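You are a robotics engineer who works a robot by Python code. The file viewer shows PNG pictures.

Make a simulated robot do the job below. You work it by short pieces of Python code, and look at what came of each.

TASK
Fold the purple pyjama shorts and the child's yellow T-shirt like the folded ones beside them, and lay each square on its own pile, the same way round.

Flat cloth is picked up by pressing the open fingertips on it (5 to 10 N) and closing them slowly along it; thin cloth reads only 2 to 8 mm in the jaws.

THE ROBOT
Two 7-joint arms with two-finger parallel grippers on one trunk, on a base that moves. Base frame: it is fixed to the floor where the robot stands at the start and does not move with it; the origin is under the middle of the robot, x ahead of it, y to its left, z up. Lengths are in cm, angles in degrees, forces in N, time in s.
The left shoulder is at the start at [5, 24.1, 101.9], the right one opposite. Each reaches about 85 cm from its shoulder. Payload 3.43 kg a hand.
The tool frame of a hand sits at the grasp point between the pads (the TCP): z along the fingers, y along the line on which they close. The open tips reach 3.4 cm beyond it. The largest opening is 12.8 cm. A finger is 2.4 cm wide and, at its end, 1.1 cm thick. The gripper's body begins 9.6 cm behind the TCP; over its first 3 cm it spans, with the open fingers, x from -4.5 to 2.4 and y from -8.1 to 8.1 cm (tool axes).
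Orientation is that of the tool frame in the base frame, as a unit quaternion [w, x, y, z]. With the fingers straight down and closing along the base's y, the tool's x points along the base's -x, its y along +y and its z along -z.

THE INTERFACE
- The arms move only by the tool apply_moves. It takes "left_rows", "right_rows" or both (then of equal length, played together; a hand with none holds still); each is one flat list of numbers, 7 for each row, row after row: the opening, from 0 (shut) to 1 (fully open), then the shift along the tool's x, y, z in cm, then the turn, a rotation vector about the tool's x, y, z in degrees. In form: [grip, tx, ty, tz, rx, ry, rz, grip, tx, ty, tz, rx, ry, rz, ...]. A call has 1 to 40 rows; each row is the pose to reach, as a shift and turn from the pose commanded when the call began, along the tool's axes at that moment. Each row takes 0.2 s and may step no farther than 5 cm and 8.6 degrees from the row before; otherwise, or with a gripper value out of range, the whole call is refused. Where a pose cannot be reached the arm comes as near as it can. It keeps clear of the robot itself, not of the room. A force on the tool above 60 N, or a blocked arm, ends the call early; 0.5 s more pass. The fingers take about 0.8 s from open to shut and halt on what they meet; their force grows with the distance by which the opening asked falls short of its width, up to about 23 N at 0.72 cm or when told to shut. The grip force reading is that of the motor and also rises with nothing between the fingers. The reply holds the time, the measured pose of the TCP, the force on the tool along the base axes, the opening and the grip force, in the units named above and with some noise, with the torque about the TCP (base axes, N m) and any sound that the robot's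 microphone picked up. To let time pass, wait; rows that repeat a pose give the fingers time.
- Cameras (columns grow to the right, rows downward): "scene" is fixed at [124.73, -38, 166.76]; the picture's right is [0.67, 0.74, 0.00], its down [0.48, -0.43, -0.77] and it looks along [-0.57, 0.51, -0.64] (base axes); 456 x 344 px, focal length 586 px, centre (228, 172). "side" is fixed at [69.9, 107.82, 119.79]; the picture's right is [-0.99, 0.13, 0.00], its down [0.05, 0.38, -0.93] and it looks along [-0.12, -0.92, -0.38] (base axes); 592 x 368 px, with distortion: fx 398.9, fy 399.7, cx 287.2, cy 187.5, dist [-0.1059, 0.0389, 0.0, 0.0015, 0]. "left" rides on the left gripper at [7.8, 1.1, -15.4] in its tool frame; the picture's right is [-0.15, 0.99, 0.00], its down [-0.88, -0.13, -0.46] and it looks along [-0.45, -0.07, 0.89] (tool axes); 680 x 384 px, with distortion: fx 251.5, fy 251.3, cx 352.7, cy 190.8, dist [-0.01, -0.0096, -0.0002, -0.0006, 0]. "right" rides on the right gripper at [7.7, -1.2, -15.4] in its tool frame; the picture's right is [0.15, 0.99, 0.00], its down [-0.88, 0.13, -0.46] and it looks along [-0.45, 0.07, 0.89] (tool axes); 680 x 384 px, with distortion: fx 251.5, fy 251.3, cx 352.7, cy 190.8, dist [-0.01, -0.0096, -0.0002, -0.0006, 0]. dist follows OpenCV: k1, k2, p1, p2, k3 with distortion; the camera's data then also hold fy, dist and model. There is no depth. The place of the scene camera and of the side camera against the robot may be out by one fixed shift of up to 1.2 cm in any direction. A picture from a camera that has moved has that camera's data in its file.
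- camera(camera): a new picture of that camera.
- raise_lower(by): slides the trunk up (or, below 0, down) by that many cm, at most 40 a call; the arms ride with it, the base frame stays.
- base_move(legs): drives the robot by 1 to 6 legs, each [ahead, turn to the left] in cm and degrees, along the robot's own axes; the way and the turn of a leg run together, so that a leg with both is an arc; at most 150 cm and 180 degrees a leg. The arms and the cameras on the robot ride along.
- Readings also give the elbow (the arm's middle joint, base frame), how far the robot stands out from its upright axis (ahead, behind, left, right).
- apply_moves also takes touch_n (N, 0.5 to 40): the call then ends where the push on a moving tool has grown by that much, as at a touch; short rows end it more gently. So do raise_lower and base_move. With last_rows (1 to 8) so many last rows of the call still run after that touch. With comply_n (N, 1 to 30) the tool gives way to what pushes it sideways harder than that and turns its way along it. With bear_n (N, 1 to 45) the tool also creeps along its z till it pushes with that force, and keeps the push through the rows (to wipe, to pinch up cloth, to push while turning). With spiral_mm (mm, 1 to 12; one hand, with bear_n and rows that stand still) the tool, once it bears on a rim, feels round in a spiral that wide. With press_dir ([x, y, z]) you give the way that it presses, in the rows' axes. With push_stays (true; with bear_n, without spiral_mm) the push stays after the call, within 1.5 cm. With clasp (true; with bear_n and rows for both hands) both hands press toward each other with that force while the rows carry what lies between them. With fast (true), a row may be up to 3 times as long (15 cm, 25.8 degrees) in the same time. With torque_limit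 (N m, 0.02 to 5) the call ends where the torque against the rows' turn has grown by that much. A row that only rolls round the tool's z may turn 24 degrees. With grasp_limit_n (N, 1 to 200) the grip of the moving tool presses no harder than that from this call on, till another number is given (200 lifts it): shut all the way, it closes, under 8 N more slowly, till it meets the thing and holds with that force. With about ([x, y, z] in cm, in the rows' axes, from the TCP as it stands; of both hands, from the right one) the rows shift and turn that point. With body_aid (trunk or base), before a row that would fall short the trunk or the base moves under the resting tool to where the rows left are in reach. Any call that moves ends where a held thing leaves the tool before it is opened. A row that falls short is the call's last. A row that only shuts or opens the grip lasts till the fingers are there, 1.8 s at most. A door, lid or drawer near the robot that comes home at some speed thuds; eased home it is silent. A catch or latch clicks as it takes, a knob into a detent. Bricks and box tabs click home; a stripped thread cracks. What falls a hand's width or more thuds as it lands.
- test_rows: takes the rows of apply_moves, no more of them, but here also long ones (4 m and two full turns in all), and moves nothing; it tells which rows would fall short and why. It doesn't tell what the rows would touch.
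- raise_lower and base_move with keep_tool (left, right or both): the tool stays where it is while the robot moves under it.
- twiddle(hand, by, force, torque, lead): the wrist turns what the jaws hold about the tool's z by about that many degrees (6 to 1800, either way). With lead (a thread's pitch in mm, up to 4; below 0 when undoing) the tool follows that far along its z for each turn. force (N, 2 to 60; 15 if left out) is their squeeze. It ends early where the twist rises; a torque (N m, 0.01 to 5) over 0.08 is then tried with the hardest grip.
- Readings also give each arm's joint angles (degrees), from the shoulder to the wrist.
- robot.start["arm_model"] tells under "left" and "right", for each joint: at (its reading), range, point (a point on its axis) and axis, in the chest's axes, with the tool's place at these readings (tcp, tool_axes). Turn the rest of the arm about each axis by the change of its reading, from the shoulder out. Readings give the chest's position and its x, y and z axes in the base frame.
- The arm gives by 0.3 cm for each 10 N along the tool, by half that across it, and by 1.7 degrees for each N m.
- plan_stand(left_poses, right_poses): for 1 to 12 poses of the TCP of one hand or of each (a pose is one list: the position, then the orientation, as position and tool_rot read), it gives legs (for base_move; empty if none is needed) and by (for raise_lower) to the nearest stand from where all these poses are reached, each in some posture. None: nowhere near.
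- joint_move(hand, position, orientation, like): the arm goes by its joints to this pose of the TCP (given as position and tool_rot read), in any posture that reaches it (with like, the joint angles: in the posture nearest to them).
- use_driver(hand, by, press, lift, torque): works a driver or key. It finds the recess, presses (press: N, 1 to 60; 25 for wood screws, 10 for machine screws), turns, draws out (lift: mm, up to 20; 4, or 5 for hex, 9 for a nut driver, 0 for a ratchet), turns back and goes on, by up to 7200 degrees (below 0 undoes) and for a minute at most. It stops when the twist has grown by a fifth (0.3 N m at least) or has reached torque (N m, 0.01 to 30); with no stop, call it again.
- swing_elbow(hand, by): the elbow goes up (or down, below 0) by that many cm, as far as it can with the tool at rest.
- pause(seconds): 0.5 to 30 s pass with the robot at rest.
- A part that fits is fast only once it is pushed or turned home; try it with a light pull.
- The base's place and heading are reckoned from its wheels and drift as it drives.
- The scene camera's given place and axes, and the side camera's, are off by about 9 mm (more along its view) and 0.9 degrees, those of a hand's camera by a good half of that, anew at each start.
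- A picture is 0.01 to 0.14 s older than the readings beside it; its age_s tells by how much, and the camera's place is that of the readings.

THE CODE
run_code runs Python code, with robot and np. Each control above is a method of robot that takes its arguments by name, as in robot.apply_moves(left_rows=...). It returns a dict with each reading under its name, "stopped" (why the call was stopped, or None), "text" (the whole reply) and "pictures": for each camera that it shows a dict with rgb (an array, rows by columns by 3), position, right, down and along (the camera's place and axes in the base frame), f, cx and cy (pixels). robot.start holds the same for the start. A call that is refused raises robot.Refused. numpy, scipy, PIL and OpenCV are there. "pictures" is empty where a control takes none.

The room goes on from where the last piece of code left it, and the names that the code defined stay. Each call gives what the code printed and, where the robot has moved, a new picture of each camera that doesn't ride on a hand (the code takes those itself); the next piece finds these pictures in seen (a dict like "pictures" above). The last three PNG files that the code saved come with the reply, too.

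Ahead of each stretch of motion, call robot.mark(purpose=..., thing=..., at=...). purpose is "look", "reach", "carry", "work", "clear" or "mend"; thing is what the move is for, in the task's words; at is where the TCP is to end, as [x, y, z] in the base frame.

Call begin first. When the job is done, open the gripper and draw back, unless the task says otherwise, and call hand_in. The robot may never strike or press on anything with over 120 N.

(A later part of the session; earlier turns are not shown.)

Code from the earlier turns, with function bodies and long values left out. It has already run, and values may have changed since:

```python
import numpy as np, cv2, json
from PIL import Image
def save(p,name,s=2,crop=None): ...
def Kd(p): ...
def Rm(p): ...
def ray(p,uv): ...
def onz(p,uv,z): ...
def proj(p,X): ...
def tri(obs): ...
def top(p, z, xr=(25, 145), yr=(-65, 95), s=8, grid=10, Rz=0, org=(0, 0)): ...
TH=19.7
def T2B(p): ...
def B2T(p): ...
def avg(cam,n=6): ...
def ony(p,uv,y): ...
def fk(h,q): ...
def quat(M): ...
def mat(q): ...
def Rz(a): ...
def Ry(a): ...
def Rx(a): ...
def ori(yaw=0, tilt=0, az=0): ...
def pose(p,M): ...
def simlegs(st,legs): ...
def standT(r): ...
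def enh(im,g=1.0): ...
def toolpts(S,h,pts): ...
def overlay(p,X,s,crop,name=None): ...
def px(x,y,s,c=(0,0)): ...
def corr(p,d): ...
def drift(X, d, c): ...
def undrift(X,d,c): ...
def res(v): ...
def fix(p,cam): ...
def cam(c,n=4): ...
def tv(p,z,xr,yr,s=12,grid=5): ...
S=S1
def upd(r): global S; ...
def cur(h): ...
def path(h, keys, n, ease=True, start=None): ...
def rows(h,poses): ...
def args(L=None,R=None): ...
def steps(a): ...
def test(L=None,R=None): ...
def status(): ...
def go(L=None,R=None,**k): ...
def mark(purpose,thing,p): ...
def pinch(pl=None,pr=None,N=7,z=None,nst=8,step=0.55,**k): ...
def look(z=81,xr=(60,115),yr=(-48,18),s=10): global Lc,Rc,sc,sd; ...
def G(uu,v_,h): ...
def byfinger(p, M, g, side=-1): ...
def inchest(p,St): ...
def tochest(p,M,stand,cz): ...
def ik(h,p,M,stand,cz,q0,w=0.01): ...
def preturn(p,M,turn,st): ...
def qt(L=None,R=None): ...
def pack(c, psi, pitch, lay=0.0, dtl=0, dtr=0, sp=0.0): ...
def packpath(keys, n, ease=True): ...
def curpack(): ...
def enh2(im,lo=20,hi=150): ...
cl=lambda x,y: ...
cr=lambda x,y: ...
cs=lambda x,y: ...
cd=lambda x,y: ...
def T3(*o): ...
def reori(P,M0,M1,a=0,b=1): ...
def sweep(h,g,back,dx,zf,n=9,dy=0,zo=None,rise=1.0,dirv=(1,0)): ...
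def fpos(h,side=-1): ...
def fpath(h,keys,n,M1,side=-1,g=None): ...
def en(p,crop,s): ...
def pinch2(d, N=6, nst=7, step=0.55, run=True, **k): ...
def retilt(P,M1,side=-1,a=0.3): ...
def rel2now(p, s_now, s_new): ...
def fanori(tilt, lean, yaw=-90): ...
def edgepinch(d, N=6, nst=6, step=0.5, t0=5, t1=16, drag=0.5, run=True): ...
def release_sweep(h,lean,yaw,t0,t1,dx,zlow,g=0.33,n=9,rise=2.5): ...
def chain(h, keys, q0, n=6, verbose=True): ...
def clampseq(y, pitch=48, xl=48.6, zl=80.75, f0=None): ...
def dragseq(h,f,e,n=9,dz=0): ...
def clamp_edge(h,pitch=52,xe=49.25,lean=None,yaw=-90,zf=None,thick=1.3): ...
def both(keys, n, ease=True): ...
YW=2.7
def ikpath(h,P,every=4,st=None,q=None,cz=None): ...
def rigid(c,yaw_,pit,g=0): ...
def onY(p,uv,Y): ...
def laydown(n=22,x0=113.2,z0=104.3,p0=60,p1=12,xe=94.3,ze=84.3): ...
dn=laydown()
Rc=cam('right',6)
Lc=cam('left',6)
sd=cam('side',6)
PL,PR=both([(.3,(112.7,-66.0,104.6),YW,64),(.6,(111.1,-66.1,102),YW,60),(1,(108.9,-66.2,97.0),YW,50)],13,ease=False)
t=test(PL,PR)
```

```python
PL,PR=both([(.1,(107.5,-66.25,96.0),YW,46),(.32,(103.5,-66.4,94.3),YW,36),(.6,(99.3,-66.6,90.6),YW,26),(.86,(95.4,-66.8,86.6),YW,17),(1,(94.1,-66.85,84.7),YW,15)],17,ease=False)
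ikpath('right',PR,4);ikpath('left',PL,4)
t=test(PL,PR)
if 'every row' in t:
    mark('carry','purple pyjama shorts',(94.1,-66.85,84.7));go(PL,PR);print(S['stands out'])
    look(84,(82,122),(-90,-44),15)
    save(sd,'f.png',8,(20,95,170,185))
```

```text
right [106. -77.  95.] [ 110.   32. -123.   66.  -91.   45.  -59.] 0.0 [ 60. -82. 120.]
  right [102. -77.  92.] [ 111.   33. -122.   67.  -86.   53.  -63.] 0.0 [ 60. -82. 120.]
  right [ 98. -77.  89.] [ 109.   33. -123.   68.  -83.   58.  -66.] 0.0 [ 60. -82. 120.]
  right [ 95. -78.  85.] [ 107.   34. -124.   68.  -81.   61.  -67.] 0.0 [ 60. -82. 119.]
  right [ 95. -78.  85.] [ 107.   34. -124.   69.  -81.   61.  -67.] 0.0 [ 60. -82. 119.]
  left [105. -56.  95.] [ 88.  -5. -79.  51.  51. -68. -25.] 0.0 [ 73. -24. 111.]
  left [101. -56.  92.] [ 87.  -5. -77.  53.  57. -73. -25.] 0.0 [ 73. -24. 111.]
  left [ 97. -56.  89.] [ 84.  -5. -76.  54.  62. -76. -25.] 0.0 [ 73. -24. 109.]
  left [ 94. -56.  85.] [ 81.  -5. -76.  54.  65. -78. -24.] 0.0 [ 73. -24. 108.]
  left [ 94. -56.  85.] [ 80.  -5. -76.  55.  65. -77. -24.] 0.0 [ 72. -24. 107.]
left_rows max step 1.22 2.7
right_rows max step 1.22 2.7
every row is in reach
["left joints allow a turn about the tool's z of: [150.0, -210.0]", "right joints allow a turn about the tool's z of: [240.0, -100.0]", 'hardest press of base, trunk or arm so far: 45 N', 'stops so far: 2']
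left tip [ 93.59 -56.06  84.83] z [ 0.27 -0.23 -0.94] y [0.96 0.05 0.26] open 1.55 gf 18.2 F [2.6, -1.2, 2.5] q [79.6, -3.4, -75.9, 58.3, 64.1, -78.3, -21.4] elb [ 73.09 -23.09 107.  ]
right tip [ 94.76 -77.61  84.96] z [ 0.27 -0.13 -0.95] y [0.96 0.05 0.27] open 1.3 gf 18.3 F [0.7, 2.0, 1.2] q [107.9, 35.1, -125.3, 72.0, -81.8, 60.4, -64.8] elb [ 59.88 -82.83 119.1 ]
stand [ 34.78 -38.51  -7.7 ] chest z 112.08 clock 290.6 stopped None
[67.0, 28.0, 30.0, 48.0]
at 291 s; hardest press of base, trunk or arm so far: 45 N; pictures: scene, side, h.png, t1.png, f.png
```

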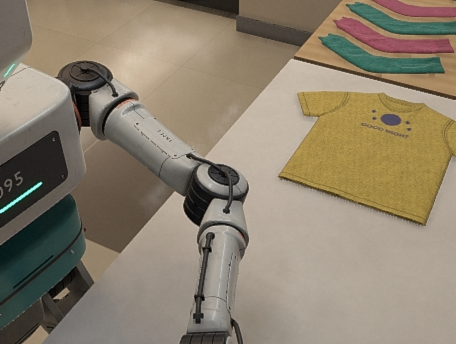

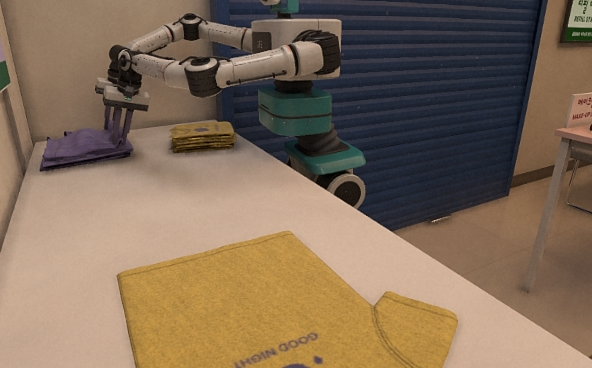

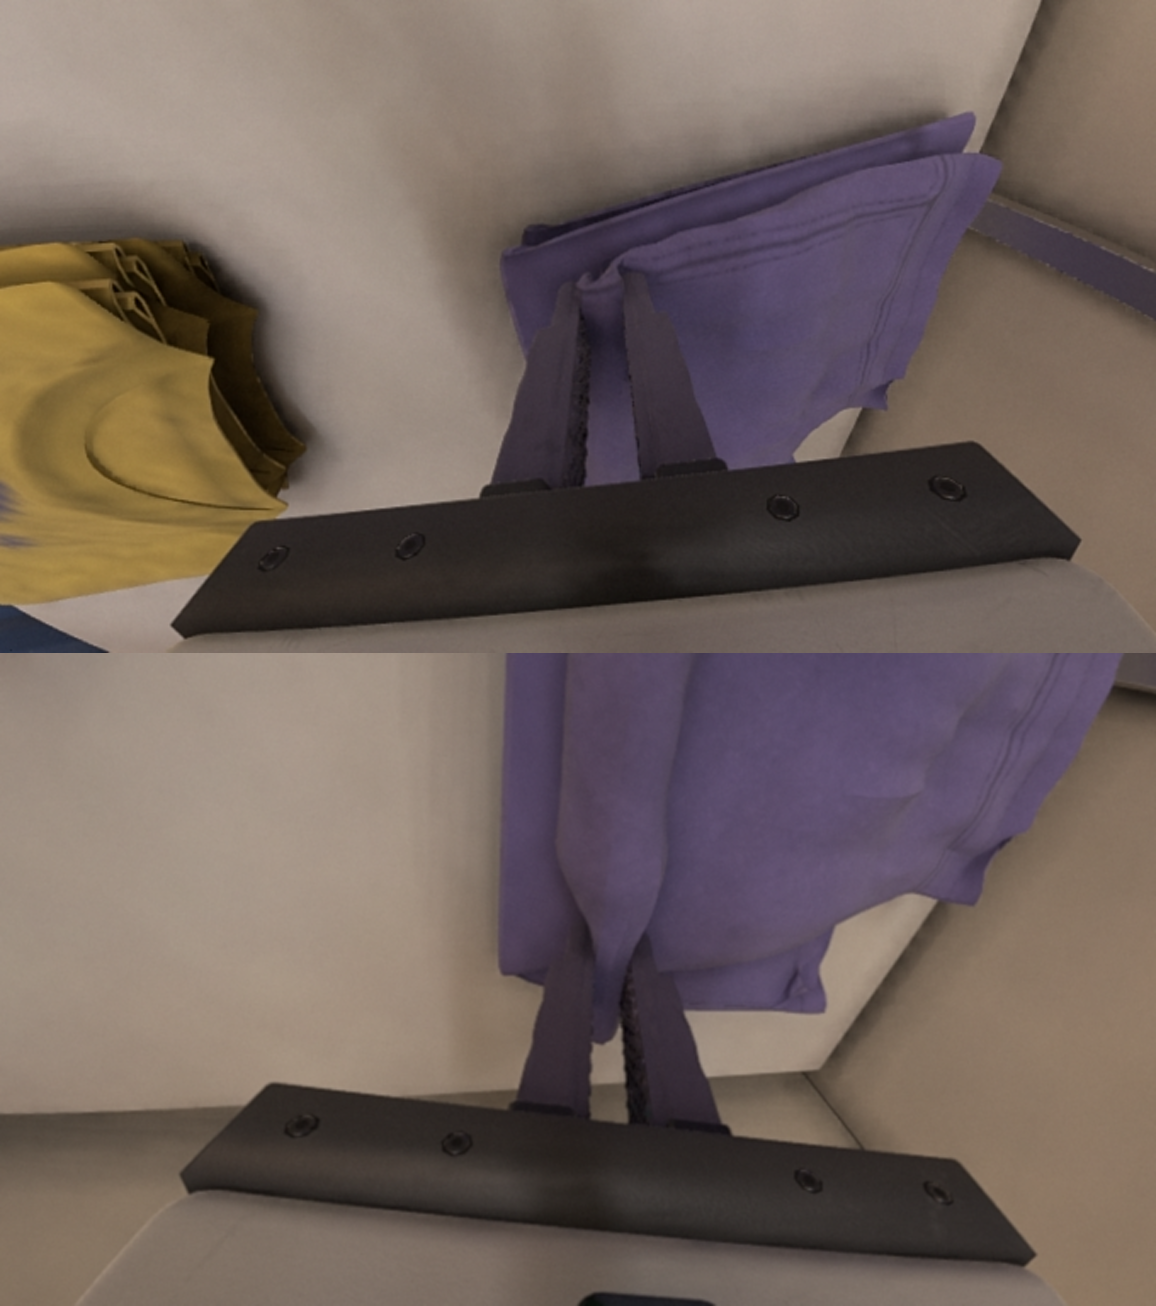

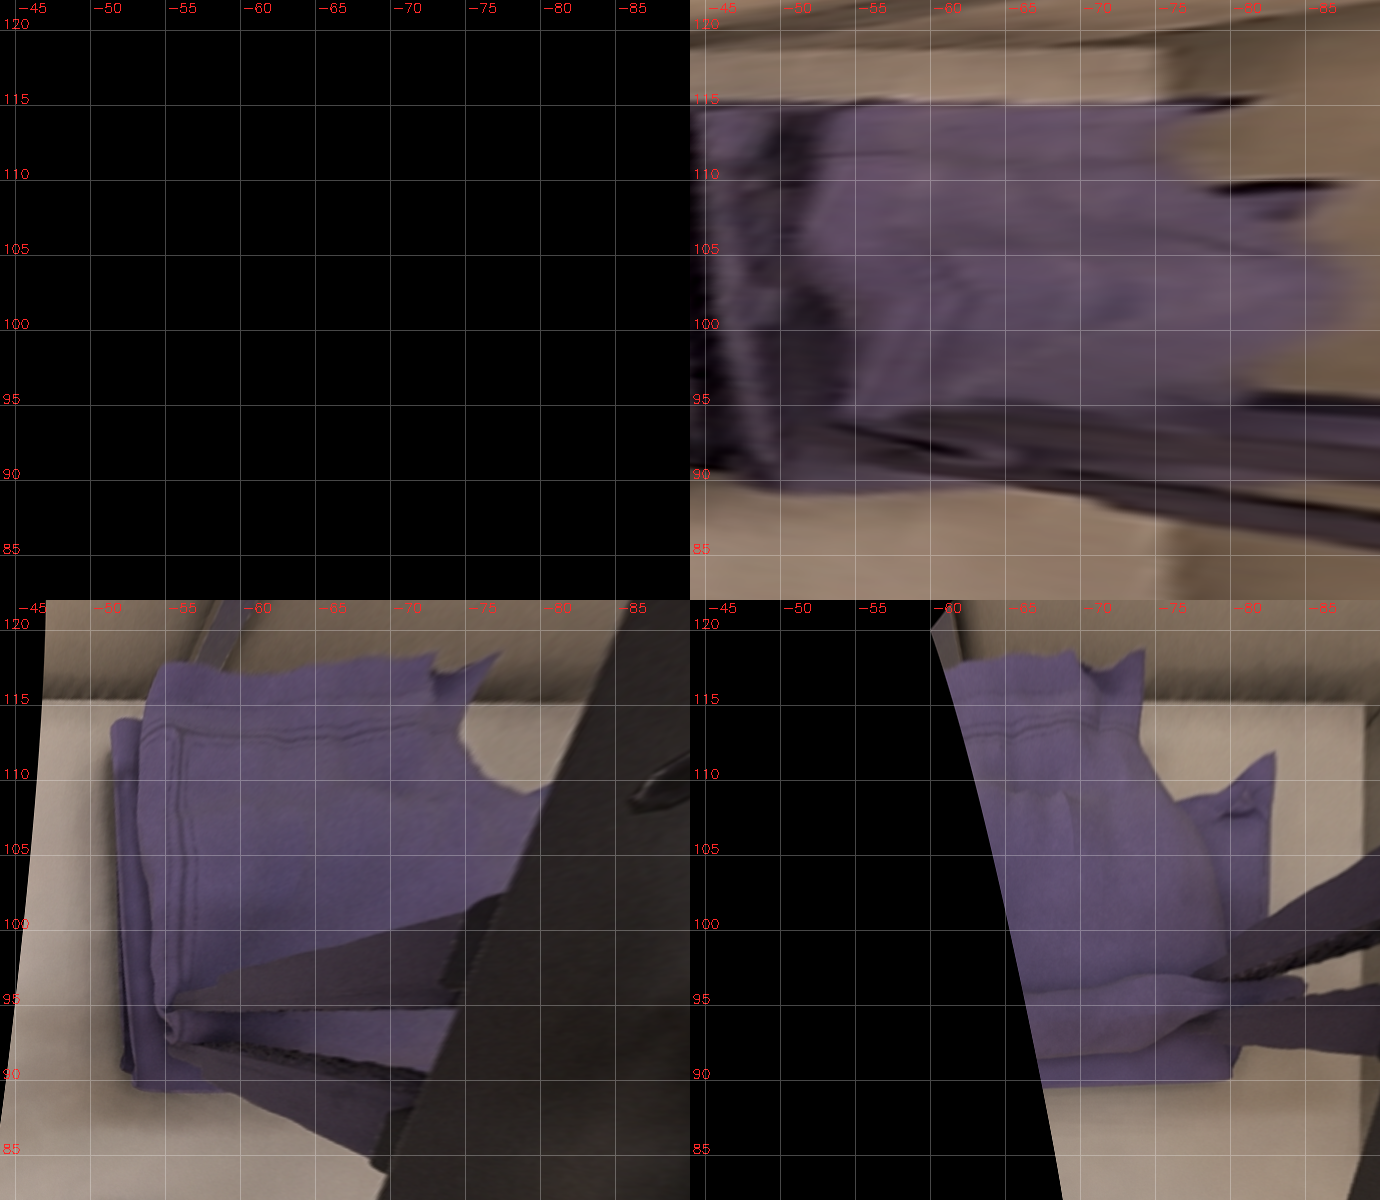

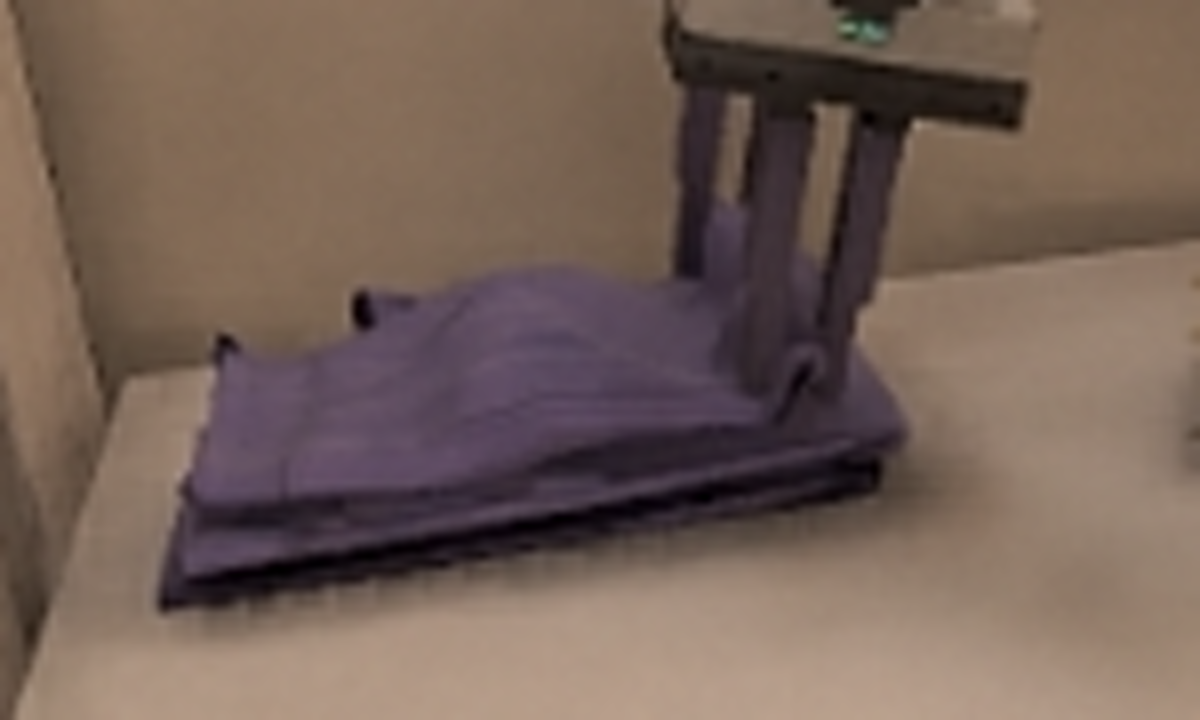

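```python
sd=cam('side',12);Lc=cam('left',8);Rc=cam('right',8)
def en2(p,crop,s,lo=0.5,hi=70,gam=0.8):
    im=p['rgb'][crop[1]:crop[3],crop[0]:crop[2]].astype(float)
    im=cv2.resize(im,None,fx=s,fy=s,interpolation=cv2.INTER_LANCZOS4)
    l,h=np.percentile(im,lo),np.percentile(im,hi)
    return (np.clip((im-l)/(h-l),0,1)**gam*255).astype(np.uint8)
Image.fromarray(en2(sd,(35,120,140,175),13,hi=75)).save('a.png')
Image.fromarray(en2(Lc,(285,55,600,280),4,hi=65)).save('b.png')
Image.fromarray(en2(Rc,(285,0,670,230),3.4,hi=70)).save('c.png')
```

```text
at 291 s; hardest press of base, trunk or arm so far: 45 N; pictures: a.png, b.png, c.png
```

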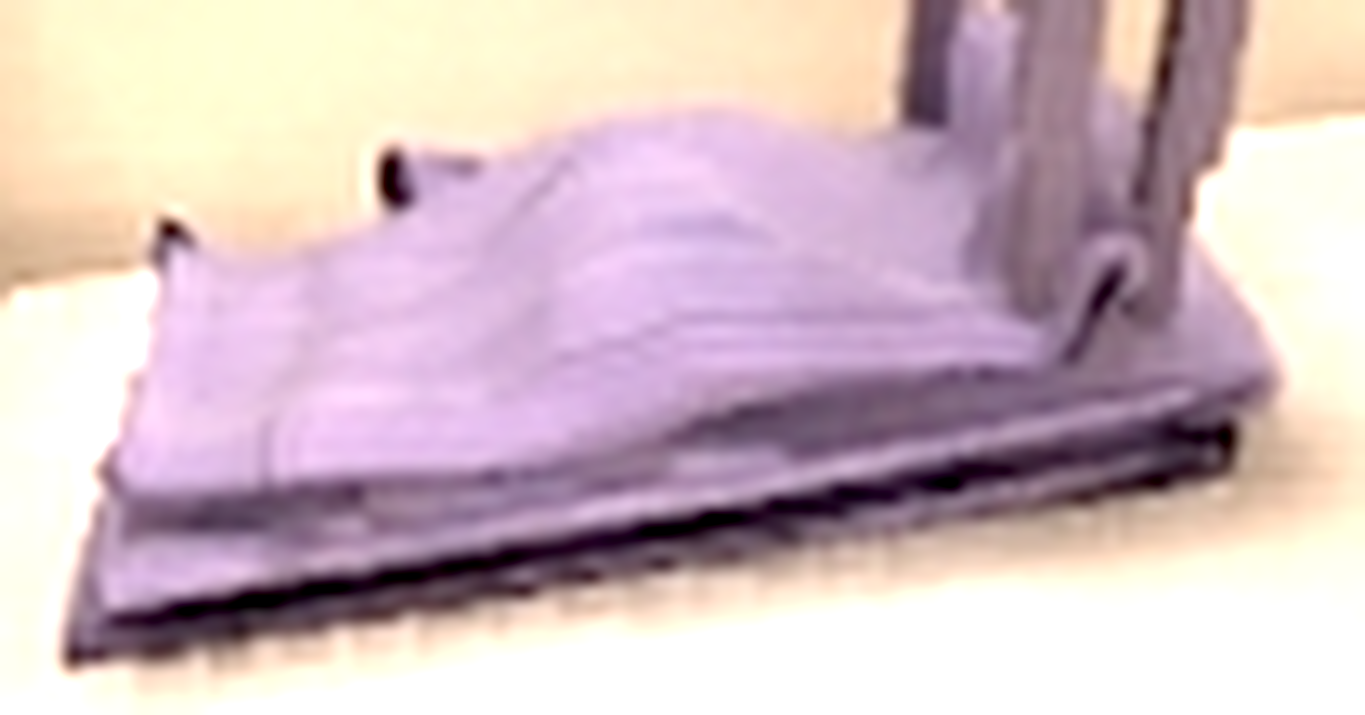

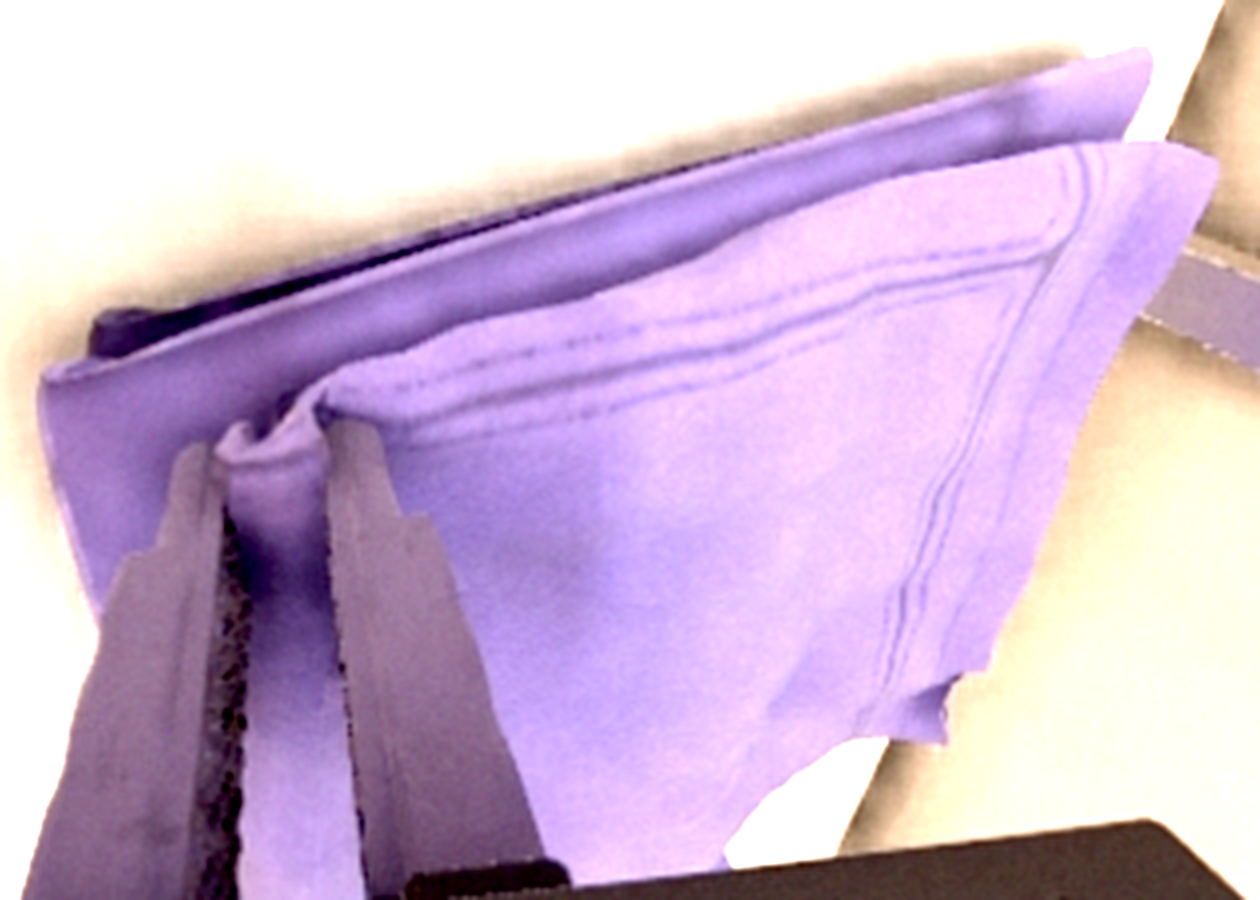

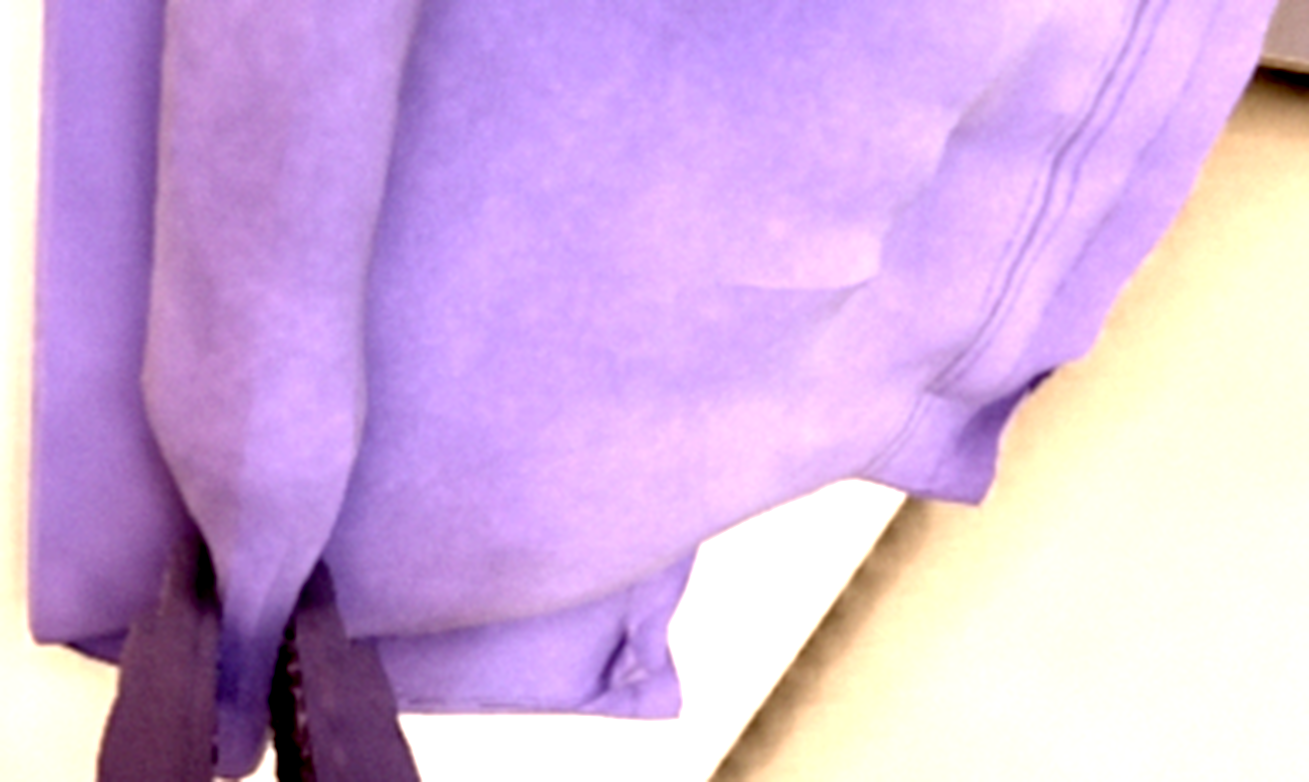

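```python
for uv in [(300,425),(500,390),(600,355),(690,320),(800,318),(950,315)]:
    print('seam',onY(sd,px(*uv,13,(35,120)),-55.5).round(1))
for uv,Y in [((700,105),-77),((700,105),-70),((880,135),-78),((400,240),-72),((180,250),-71),((390,150),-82),((110,600),-52.2),((1270,380),-53.7),((730,460),-55)]:
    print('sil',uv,onY(sd,px(*uv,13,(35,120)),Y).round(1))
print('waist corner R',T3((Lc,px(945,742,4,(285,55))),(Rc,px(980,503,3.4,(285,0)))))
print('hem corner',T3((Rc,px(680,715,3.4,(285,0))),(sd,px(385,165,13,(35,120)))))
```

```text
seam [110.9 -55.5  84.5]
seam [106.5 -55.5  84.7]
seam [104.1 -55.5  85.2]
seam [102.  -55.5  85.8]
seam [ 99.6 -55.5  85.5]
seam [ 96.2 -55.5  85.1]
sil (700, 105) [101.2 -77.   86.3]
sil (700, 105) [101.1 -70.   87.8]
sil (880, 135) [ 96.6 -78.   84.7]
sil (400, 240) [109.  -72.   84.8]
sil (180, 250) [114.2 -71.   85.5]
sil (390, 150) [109.5 -82.   85. ]
sil (110, 600) [115.3 -52.2  82. ]
sil (1270, 380) [ 89.1 -53.7  82.8]
sil (730, 460) [101.7 -55.   82.4]
waist corner R (array([115.31, -73.48,  85.81]), [0.08, 0.08])
hem corner (array([109.81, -81.54,  85.04]), [0.34, 0.34])
at 291 s; hardest press of base, trunk or arm so far: 45 N; pictures: none, as the robot has not moved
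```

```python
PL,PR=both([(.22,(97.5,-66.7,90.5),YW,24),(.5,(105,-66.3,97.5),YW,44),(.78,(111,-66.0,103),YW,68),(1,(114,-65.8,104.8),YW,84)],22)
dn=[rigid(c,YW,p_) for c,p_ in[((114.2,-65.8,102.5),84),((114.1,-65.8,100.7),83),((113,-65.9,99),76),((111.6,-66,97.6),68),((110.3,-66.1,96.5),60)]]
ikpath('right',PR+[d_[1] for d_ in dn],3);ikpath('left',PL+[d_[0] for d_ in dn],3)
t=test(PL+[d_[0] for d_ in dn],PR+[d_[1] for d_ in dn])
if 'every row' in t:
    mark('mend','purple pyjama shorts',(114,-65.8,104.8));go(PL,PR);print(S['stands out'])
    look(83,(85,125),(-90,-42),14)
    save(sd,'t1.png',6,(0,40,170,185))
```

```text
right [ 96. -78.  87.] [ 110.   35. -125.   71.  -82.   59.  -65.] 0.0 [ 59. -83. 120.]
  right [ 98. -77.  91.] [ 112.   35. -125.   71.  -83.   57.  -64.] 0.0 [ 59. -83. 121.]
  right [102. -77.  95.] [ 114.   35. -125.   72.  -89.   48.  -58.] 0.0 [ 59. -83. 122.]
  right [107. -77.  99.] [ 114.   35. -126.   71.  -99.   37.  -48.] 0.01 [ 59. -83. 122.]
  right [110. -77. 102.] [ 111.   36. -123.   72. -124.   29.  -28.] 0.01 [ 59. -83. 120.]
  right [113. -77. 104.] [ 101.   37. -112.   71. -153.   28.  -10.] 0.01 [ 59. -84. 116.]
  right [114. -77. 105.] [  66.   32.  -49.   67. -161.   31.  -51.] 0.95 [ 60. -81. 102.]
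  right [115. -77. 101.] [  50.    6.    0.   64. -161.   31. -105.] 1.08 [ 61. -70.  94.]
  right [111. -77.  96.] [  62.   27.  -38.   69. -152.   55.  -71.] 0.0 [ 60. -80. 100.]
  left [ 95. -56.  87.] [ 82.  -4. -76.  57.  63. -78. -22.] 0.0 [ 73. -23. 108.]
  left [ 97. -56.  91.] [ 85.  -4. -76.  57.  60. -77. -23.] 0.0 [ 73. -24. 110.]
  left [101. -56.  95.] [ 88.  -4. -78.  57.  54. -73. -22.] 0.0 [ 73. -23. 112.]
  left [106. -55.  99.] [ 90.  -3. -81.  57.  44. -67. -20.] 0.0 [ 73. -23. 112.]
  left [109. -55. 102.] [ 90.  -3. -86.  57.  31. -61. -14.] 0.0 [ 73. -23. 112.]
  left [112. -55. 104.] [ 89.  -3. -90.  56.  18. -56.  -6.] 0.0 [ 73. -23. 111.]
  left [113. -55. 105.] [ 87.  -4. -93.  53.   6. -53.   1.] 0.0 [ 73. -24. 110.]
  left [114. -55. 101.] [ 83.  -6. -96.  49.   0. -51.   7.] 0.0 [ 72. -24. 108.]
  left [110. -55.  96.] [ 86.  -4. -87.  53.  30. -57. -13.] 0.01 [ 73. -24. 110.]
left_rows max step 2.31 8.0
right_rows max step 2.31 8.0
right hand would fall short: row 23, 24 (row 23: joint 5 at its end (1 is at the shoulder); short by 2.3 cm and 1.0 degrees; another posture of the arm reaches the last pose; with body_aid the robot looks for a place from which the rows are in reach)
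at 291 s; hardest press of base, trunk or arm so far: 45 N; pictures: scene, side
```

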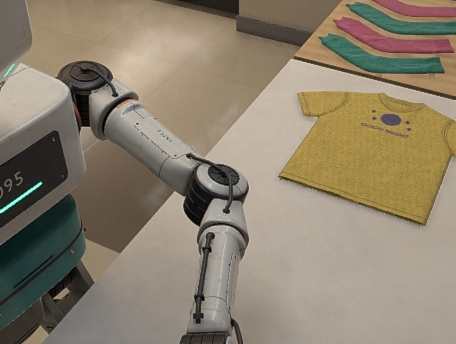

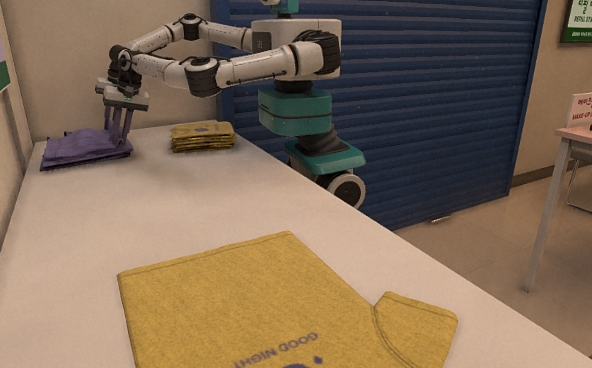

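```python
PL,PR=both([(.22,(97.5,-66.7,90.5),YW,24),(.5,(105,-66.3,97.5),YW,43),(.78,(111.3,-66.0,103.3),YW,61),(1,(114.6,-65.8,105.3),YW,70)],22)
dn=[rigid(c,YW,p_) for c,p_ in[((114.9,-65.8,103),70),((114.8,-65.8,101),69),((113.4,-65.9,99.2),65),((111.8,-66,97.7),61),((110.4,-66.1,96.5),56)]]
ikpath('right',PR+[d_[1] for d_ in dn],3);ikpath('left',PL+[d_[0] for d_ in dn],3)
t=test(PL+[d_[0] for d_ in dn],PR+[d_[1] for d_ in dn])
if 'every row' in t:
    mark('mend','purple pyjama shorts',(114.6,-65.8,105.3));go(PL,PR);print(S['stands out'])
    look(83,(85,125),(-90,-42),14)
    save(sd,'t1.png',6,(0,40,170,185))
```

```text
right [ 96. -78.  87.] [ 110.   35. -125.   71.  -82.   59.  -65.] 0.0 [ 59. -83. 120.]
  right [ 98. -77.  91.] [ 112.   35. -125.   71.  -83.   57.  -64.] 0.0 [ 59. -83. 121.]
  right [102. -77.  95.] [ 114.   35. -125.   71.  -88.   49.  -59.] 0.0 [ 59. -83. 122.]
  right [107. -77.  99.] [ 114.   33. -125.   69.  -95.   40.  -53.] 0.0 [ 59. -82. 122.]
  right [111. -77. 102.] [ 113.   32. -125.   66. -105.   31.  -44.] 0.01 [ 60. -81. 122.]
  right [113. -77. 104.] [ 110.   31. -123.   63. -117.   26.  -33.] 0.0 [ 60. -81. 121.]
  right [115. -77. 105.] [ 107.   30. -120.   60. -127.   24.  -26.] 0.0 [ 61. -81. 119.]
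  right [115. -77. 101.] [ 101.   30. -118.   58. -136.   22.  -20.] 0.0 [ 62. -80. 117.]
  right [111. -77.  96.] [ 106.   32. -123.   65. -113.   29.  -38.] 0.02 [ 61. -81. 118.]
  left [ 95. -56.  87.] [ 82.  -4. -76.  57.  63. -78. -22.] 0.0 [ 73. -23. 108.]
  left [ 97. -56.  91.] [ 85.  -4. -76.  57.  60. -77. -23.] 0.0 [ 73. -24. 110.]
  left [101. -56.  95.] [ 88.  -4. -78.  56.  54. -73. -23.] 0.0 [ 73. -23. 112.]
  left [106. -55.  99.] [ 91.  -4. -81.  54.  47. -67. -22.] 0.0 [ 73. -24. 113.]
  left [110. -55. 102.] [ 92.  -5. -84.  51.  40. -61. -21.] 0.0 [ 73. -24. 113.]
  left [112. -55. 104.] [ 92.  -6. -86.  48.  33. -55. -18.] 0.0 [ 73. -25. 113.]
  left [114. -55. 105.] [ 92.  -7. -87.  45.  29. -52. -16.] 0.0 [ 72. -25. 113.]
  left [114. -55. 101.] [ 88.  -8. -89.  42.  25. -48. -12.] 0.0 [ 72. -25. 111.]
  left [110. -55.  96.] [ 87.  -5. -86.  49.  36. -57. -18.] 0.0 [ 73. -24. 111.]
left_rows max step 2.32 5.0
right_rows max step 2.32 5.0
every row is in reach
["left joints allow a turn about the tool's z of: [180.0, -200.0]", "right joints allow a turn about the tool's z of: [260.0, -180.0]", 'hardest press of base, trunk or arm so far: 45 N', 'stops so far: 2']
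left tip [114.15 -55.24 105.04] z [ 0.92 -0.2  -0.34] y [0.35 0.01 0.94] open 1.46 gf 16.2 F [-0.3, -1.7, 2.3] q [91.0, -6.1, -87.1, 47.0, 26.3, -52.7, -14.9] elb [ 73.06 -24.67 112.8 ]
right tip [115.21 -76.46 104.76] z [ 0.93 -0.1  -0.35] y [0.35 0.02 0.94] open 1.24 gf 16.8 F [-2.0, 3.3, 2.2] q [106.9, 31.0, -120.1, 62.4, -132.2, 24.4, -21.4] elb [ 61.38 -81.03 119.2 ]
stand [ 34.78 -38.51  -7.7 ] chest z 112.14 clock 295.5 stopped None
[85.0, 28.0, 30.0, 46.0]
at 297 s; hardest press of base, trunk or arm so far: 45 N; pictures: scene, side, h.png, f.png, t1.png
```

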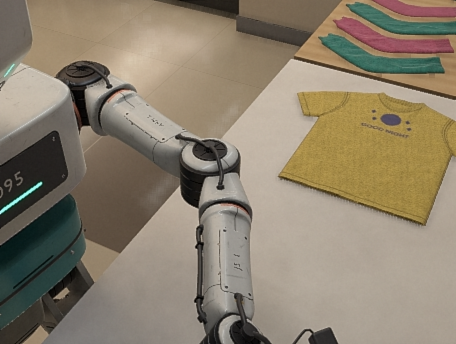

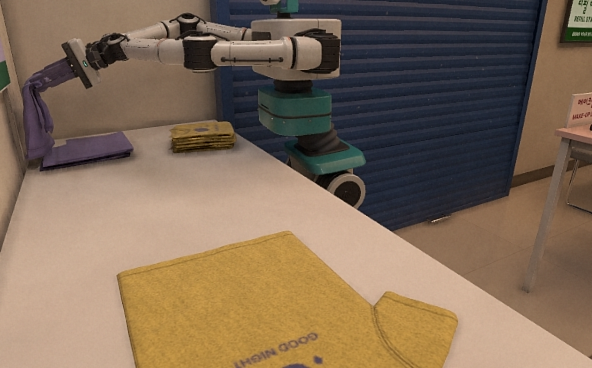

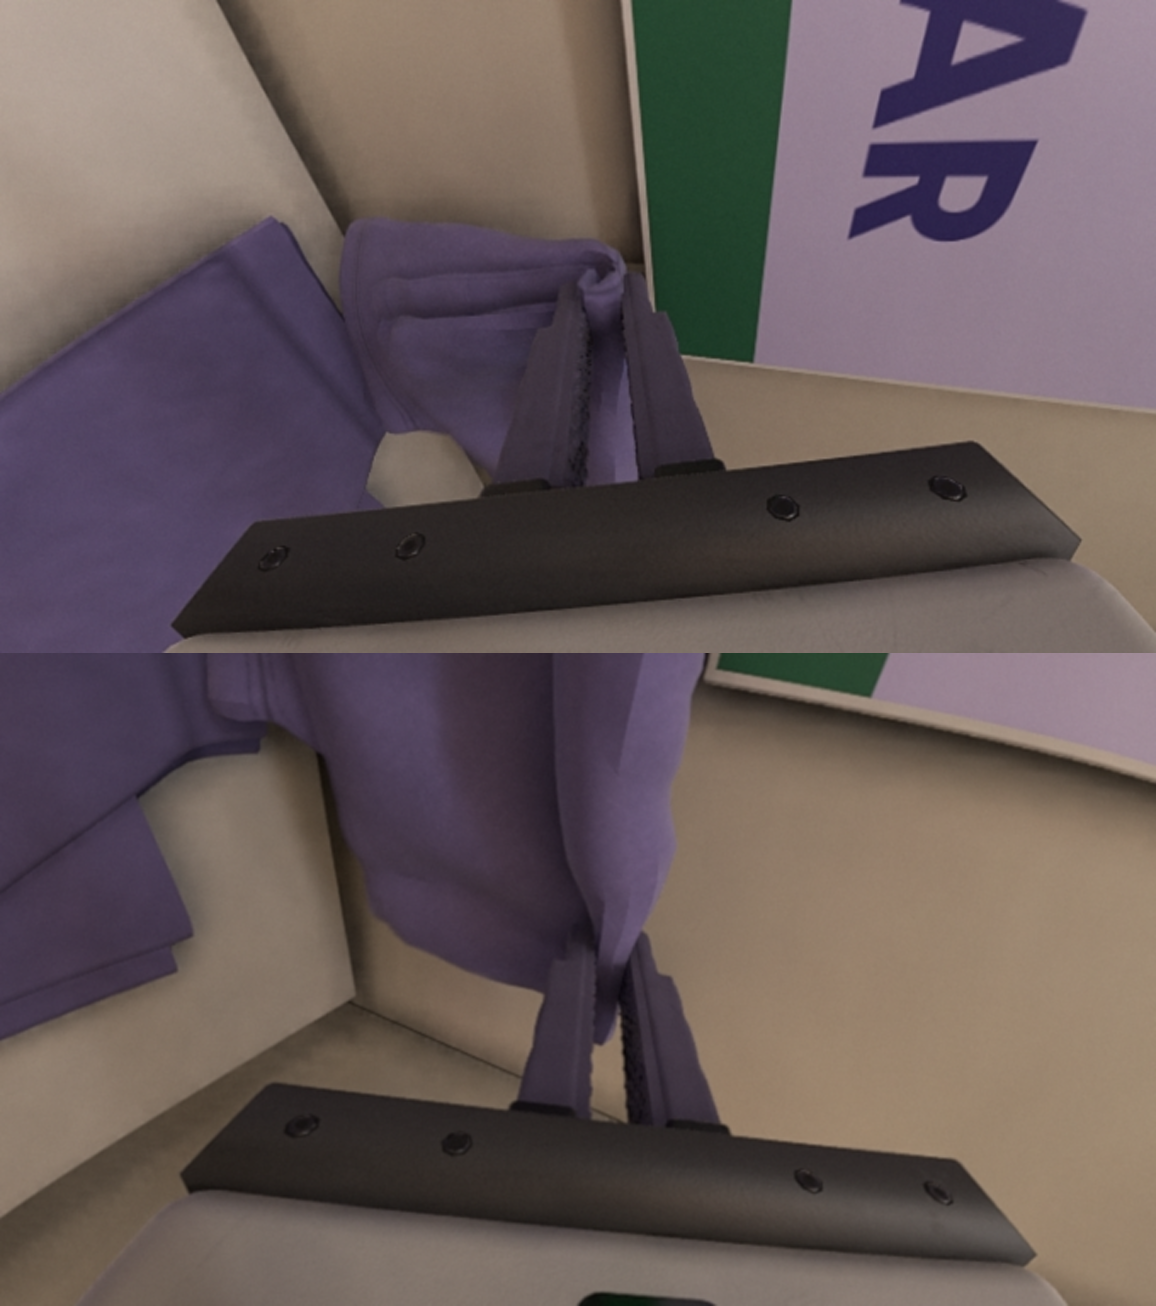

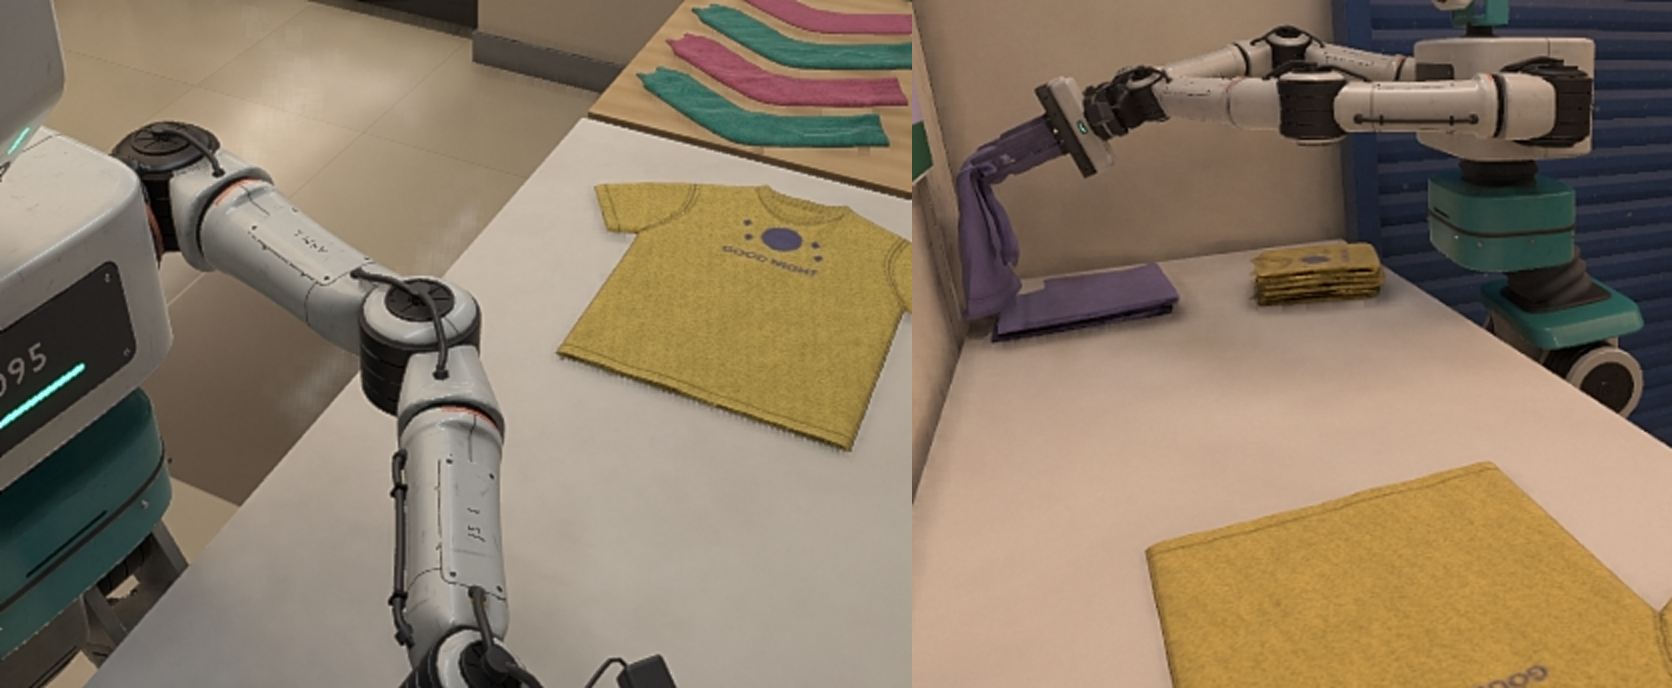

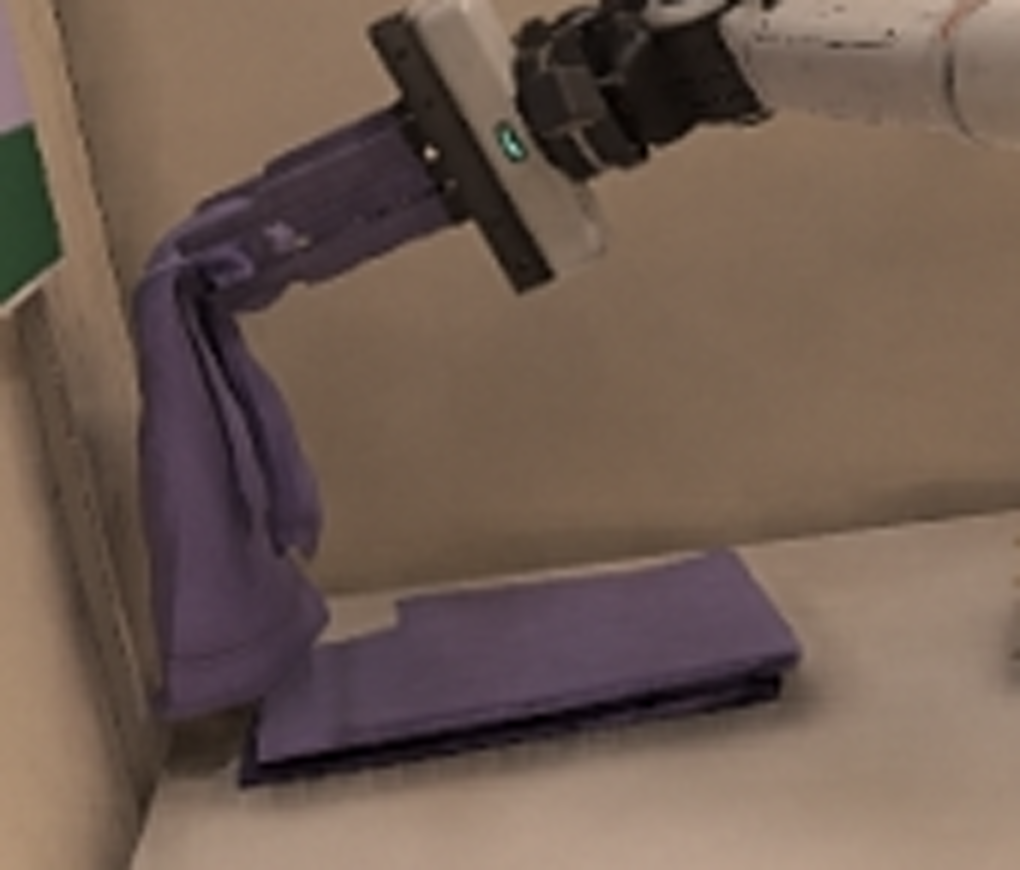

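```python
PL,PR=both([(1,(115.4,-65.75,107.2),YW+2,70)],5)
t=test(PL,PR)
if 'every row' in t:
    go(PL,PR);print(S['stands out'])
    look(83,(85,125),(-90,-42),14)
    save(sd,'t1.png',6,(0,40,170,185))
```

```text
left_rows max step 0.53 0.5
right_rows max step 0.64 0.6
every row is in reach
["left joints allow a turn about the tool's z of: [170.0, -200.0]", "right joints allow a turn about the tool's z of: [270.0, -160.0]", 'hardest press of base, trunk or arm so far: 45 N', 'stops so far: 2']
left tip [114.6  -55.07 107.17] z [ 0.93 -0.17 -0.33] y [0.34 0.03 0.94] open 1.46 gf 16.5 F [-0.4, -1.9, 2.8] q [92.7, -8.3, -85.8, 43.4, 27.1, -53.8, -15.8] elb [ 72.65 -25.8  113.7 ]
right tip [116.3  -76.52 107.24] z [ 0.94 -0.06 -0.34] y [0.34 0.03 0.94] open 1.24 gf 16.6 F [-2.6, 4.0, 1.1] q [109.1, 29.0, -122.5, 57.2, -119.0, 19.5, -32.8] elb [ 61.59 -80.15 120.3 ]
stand [ 34.78 -38.51  -7.7 ] chest z 112.13 clock 299.0 stopped None
[86.0, 28.0, 30.0, 45.0]
at 300 s; hardest press of base, trunk or arm so far: 45 N; pictures: scene, side, h.png, f.png, t1.png
```

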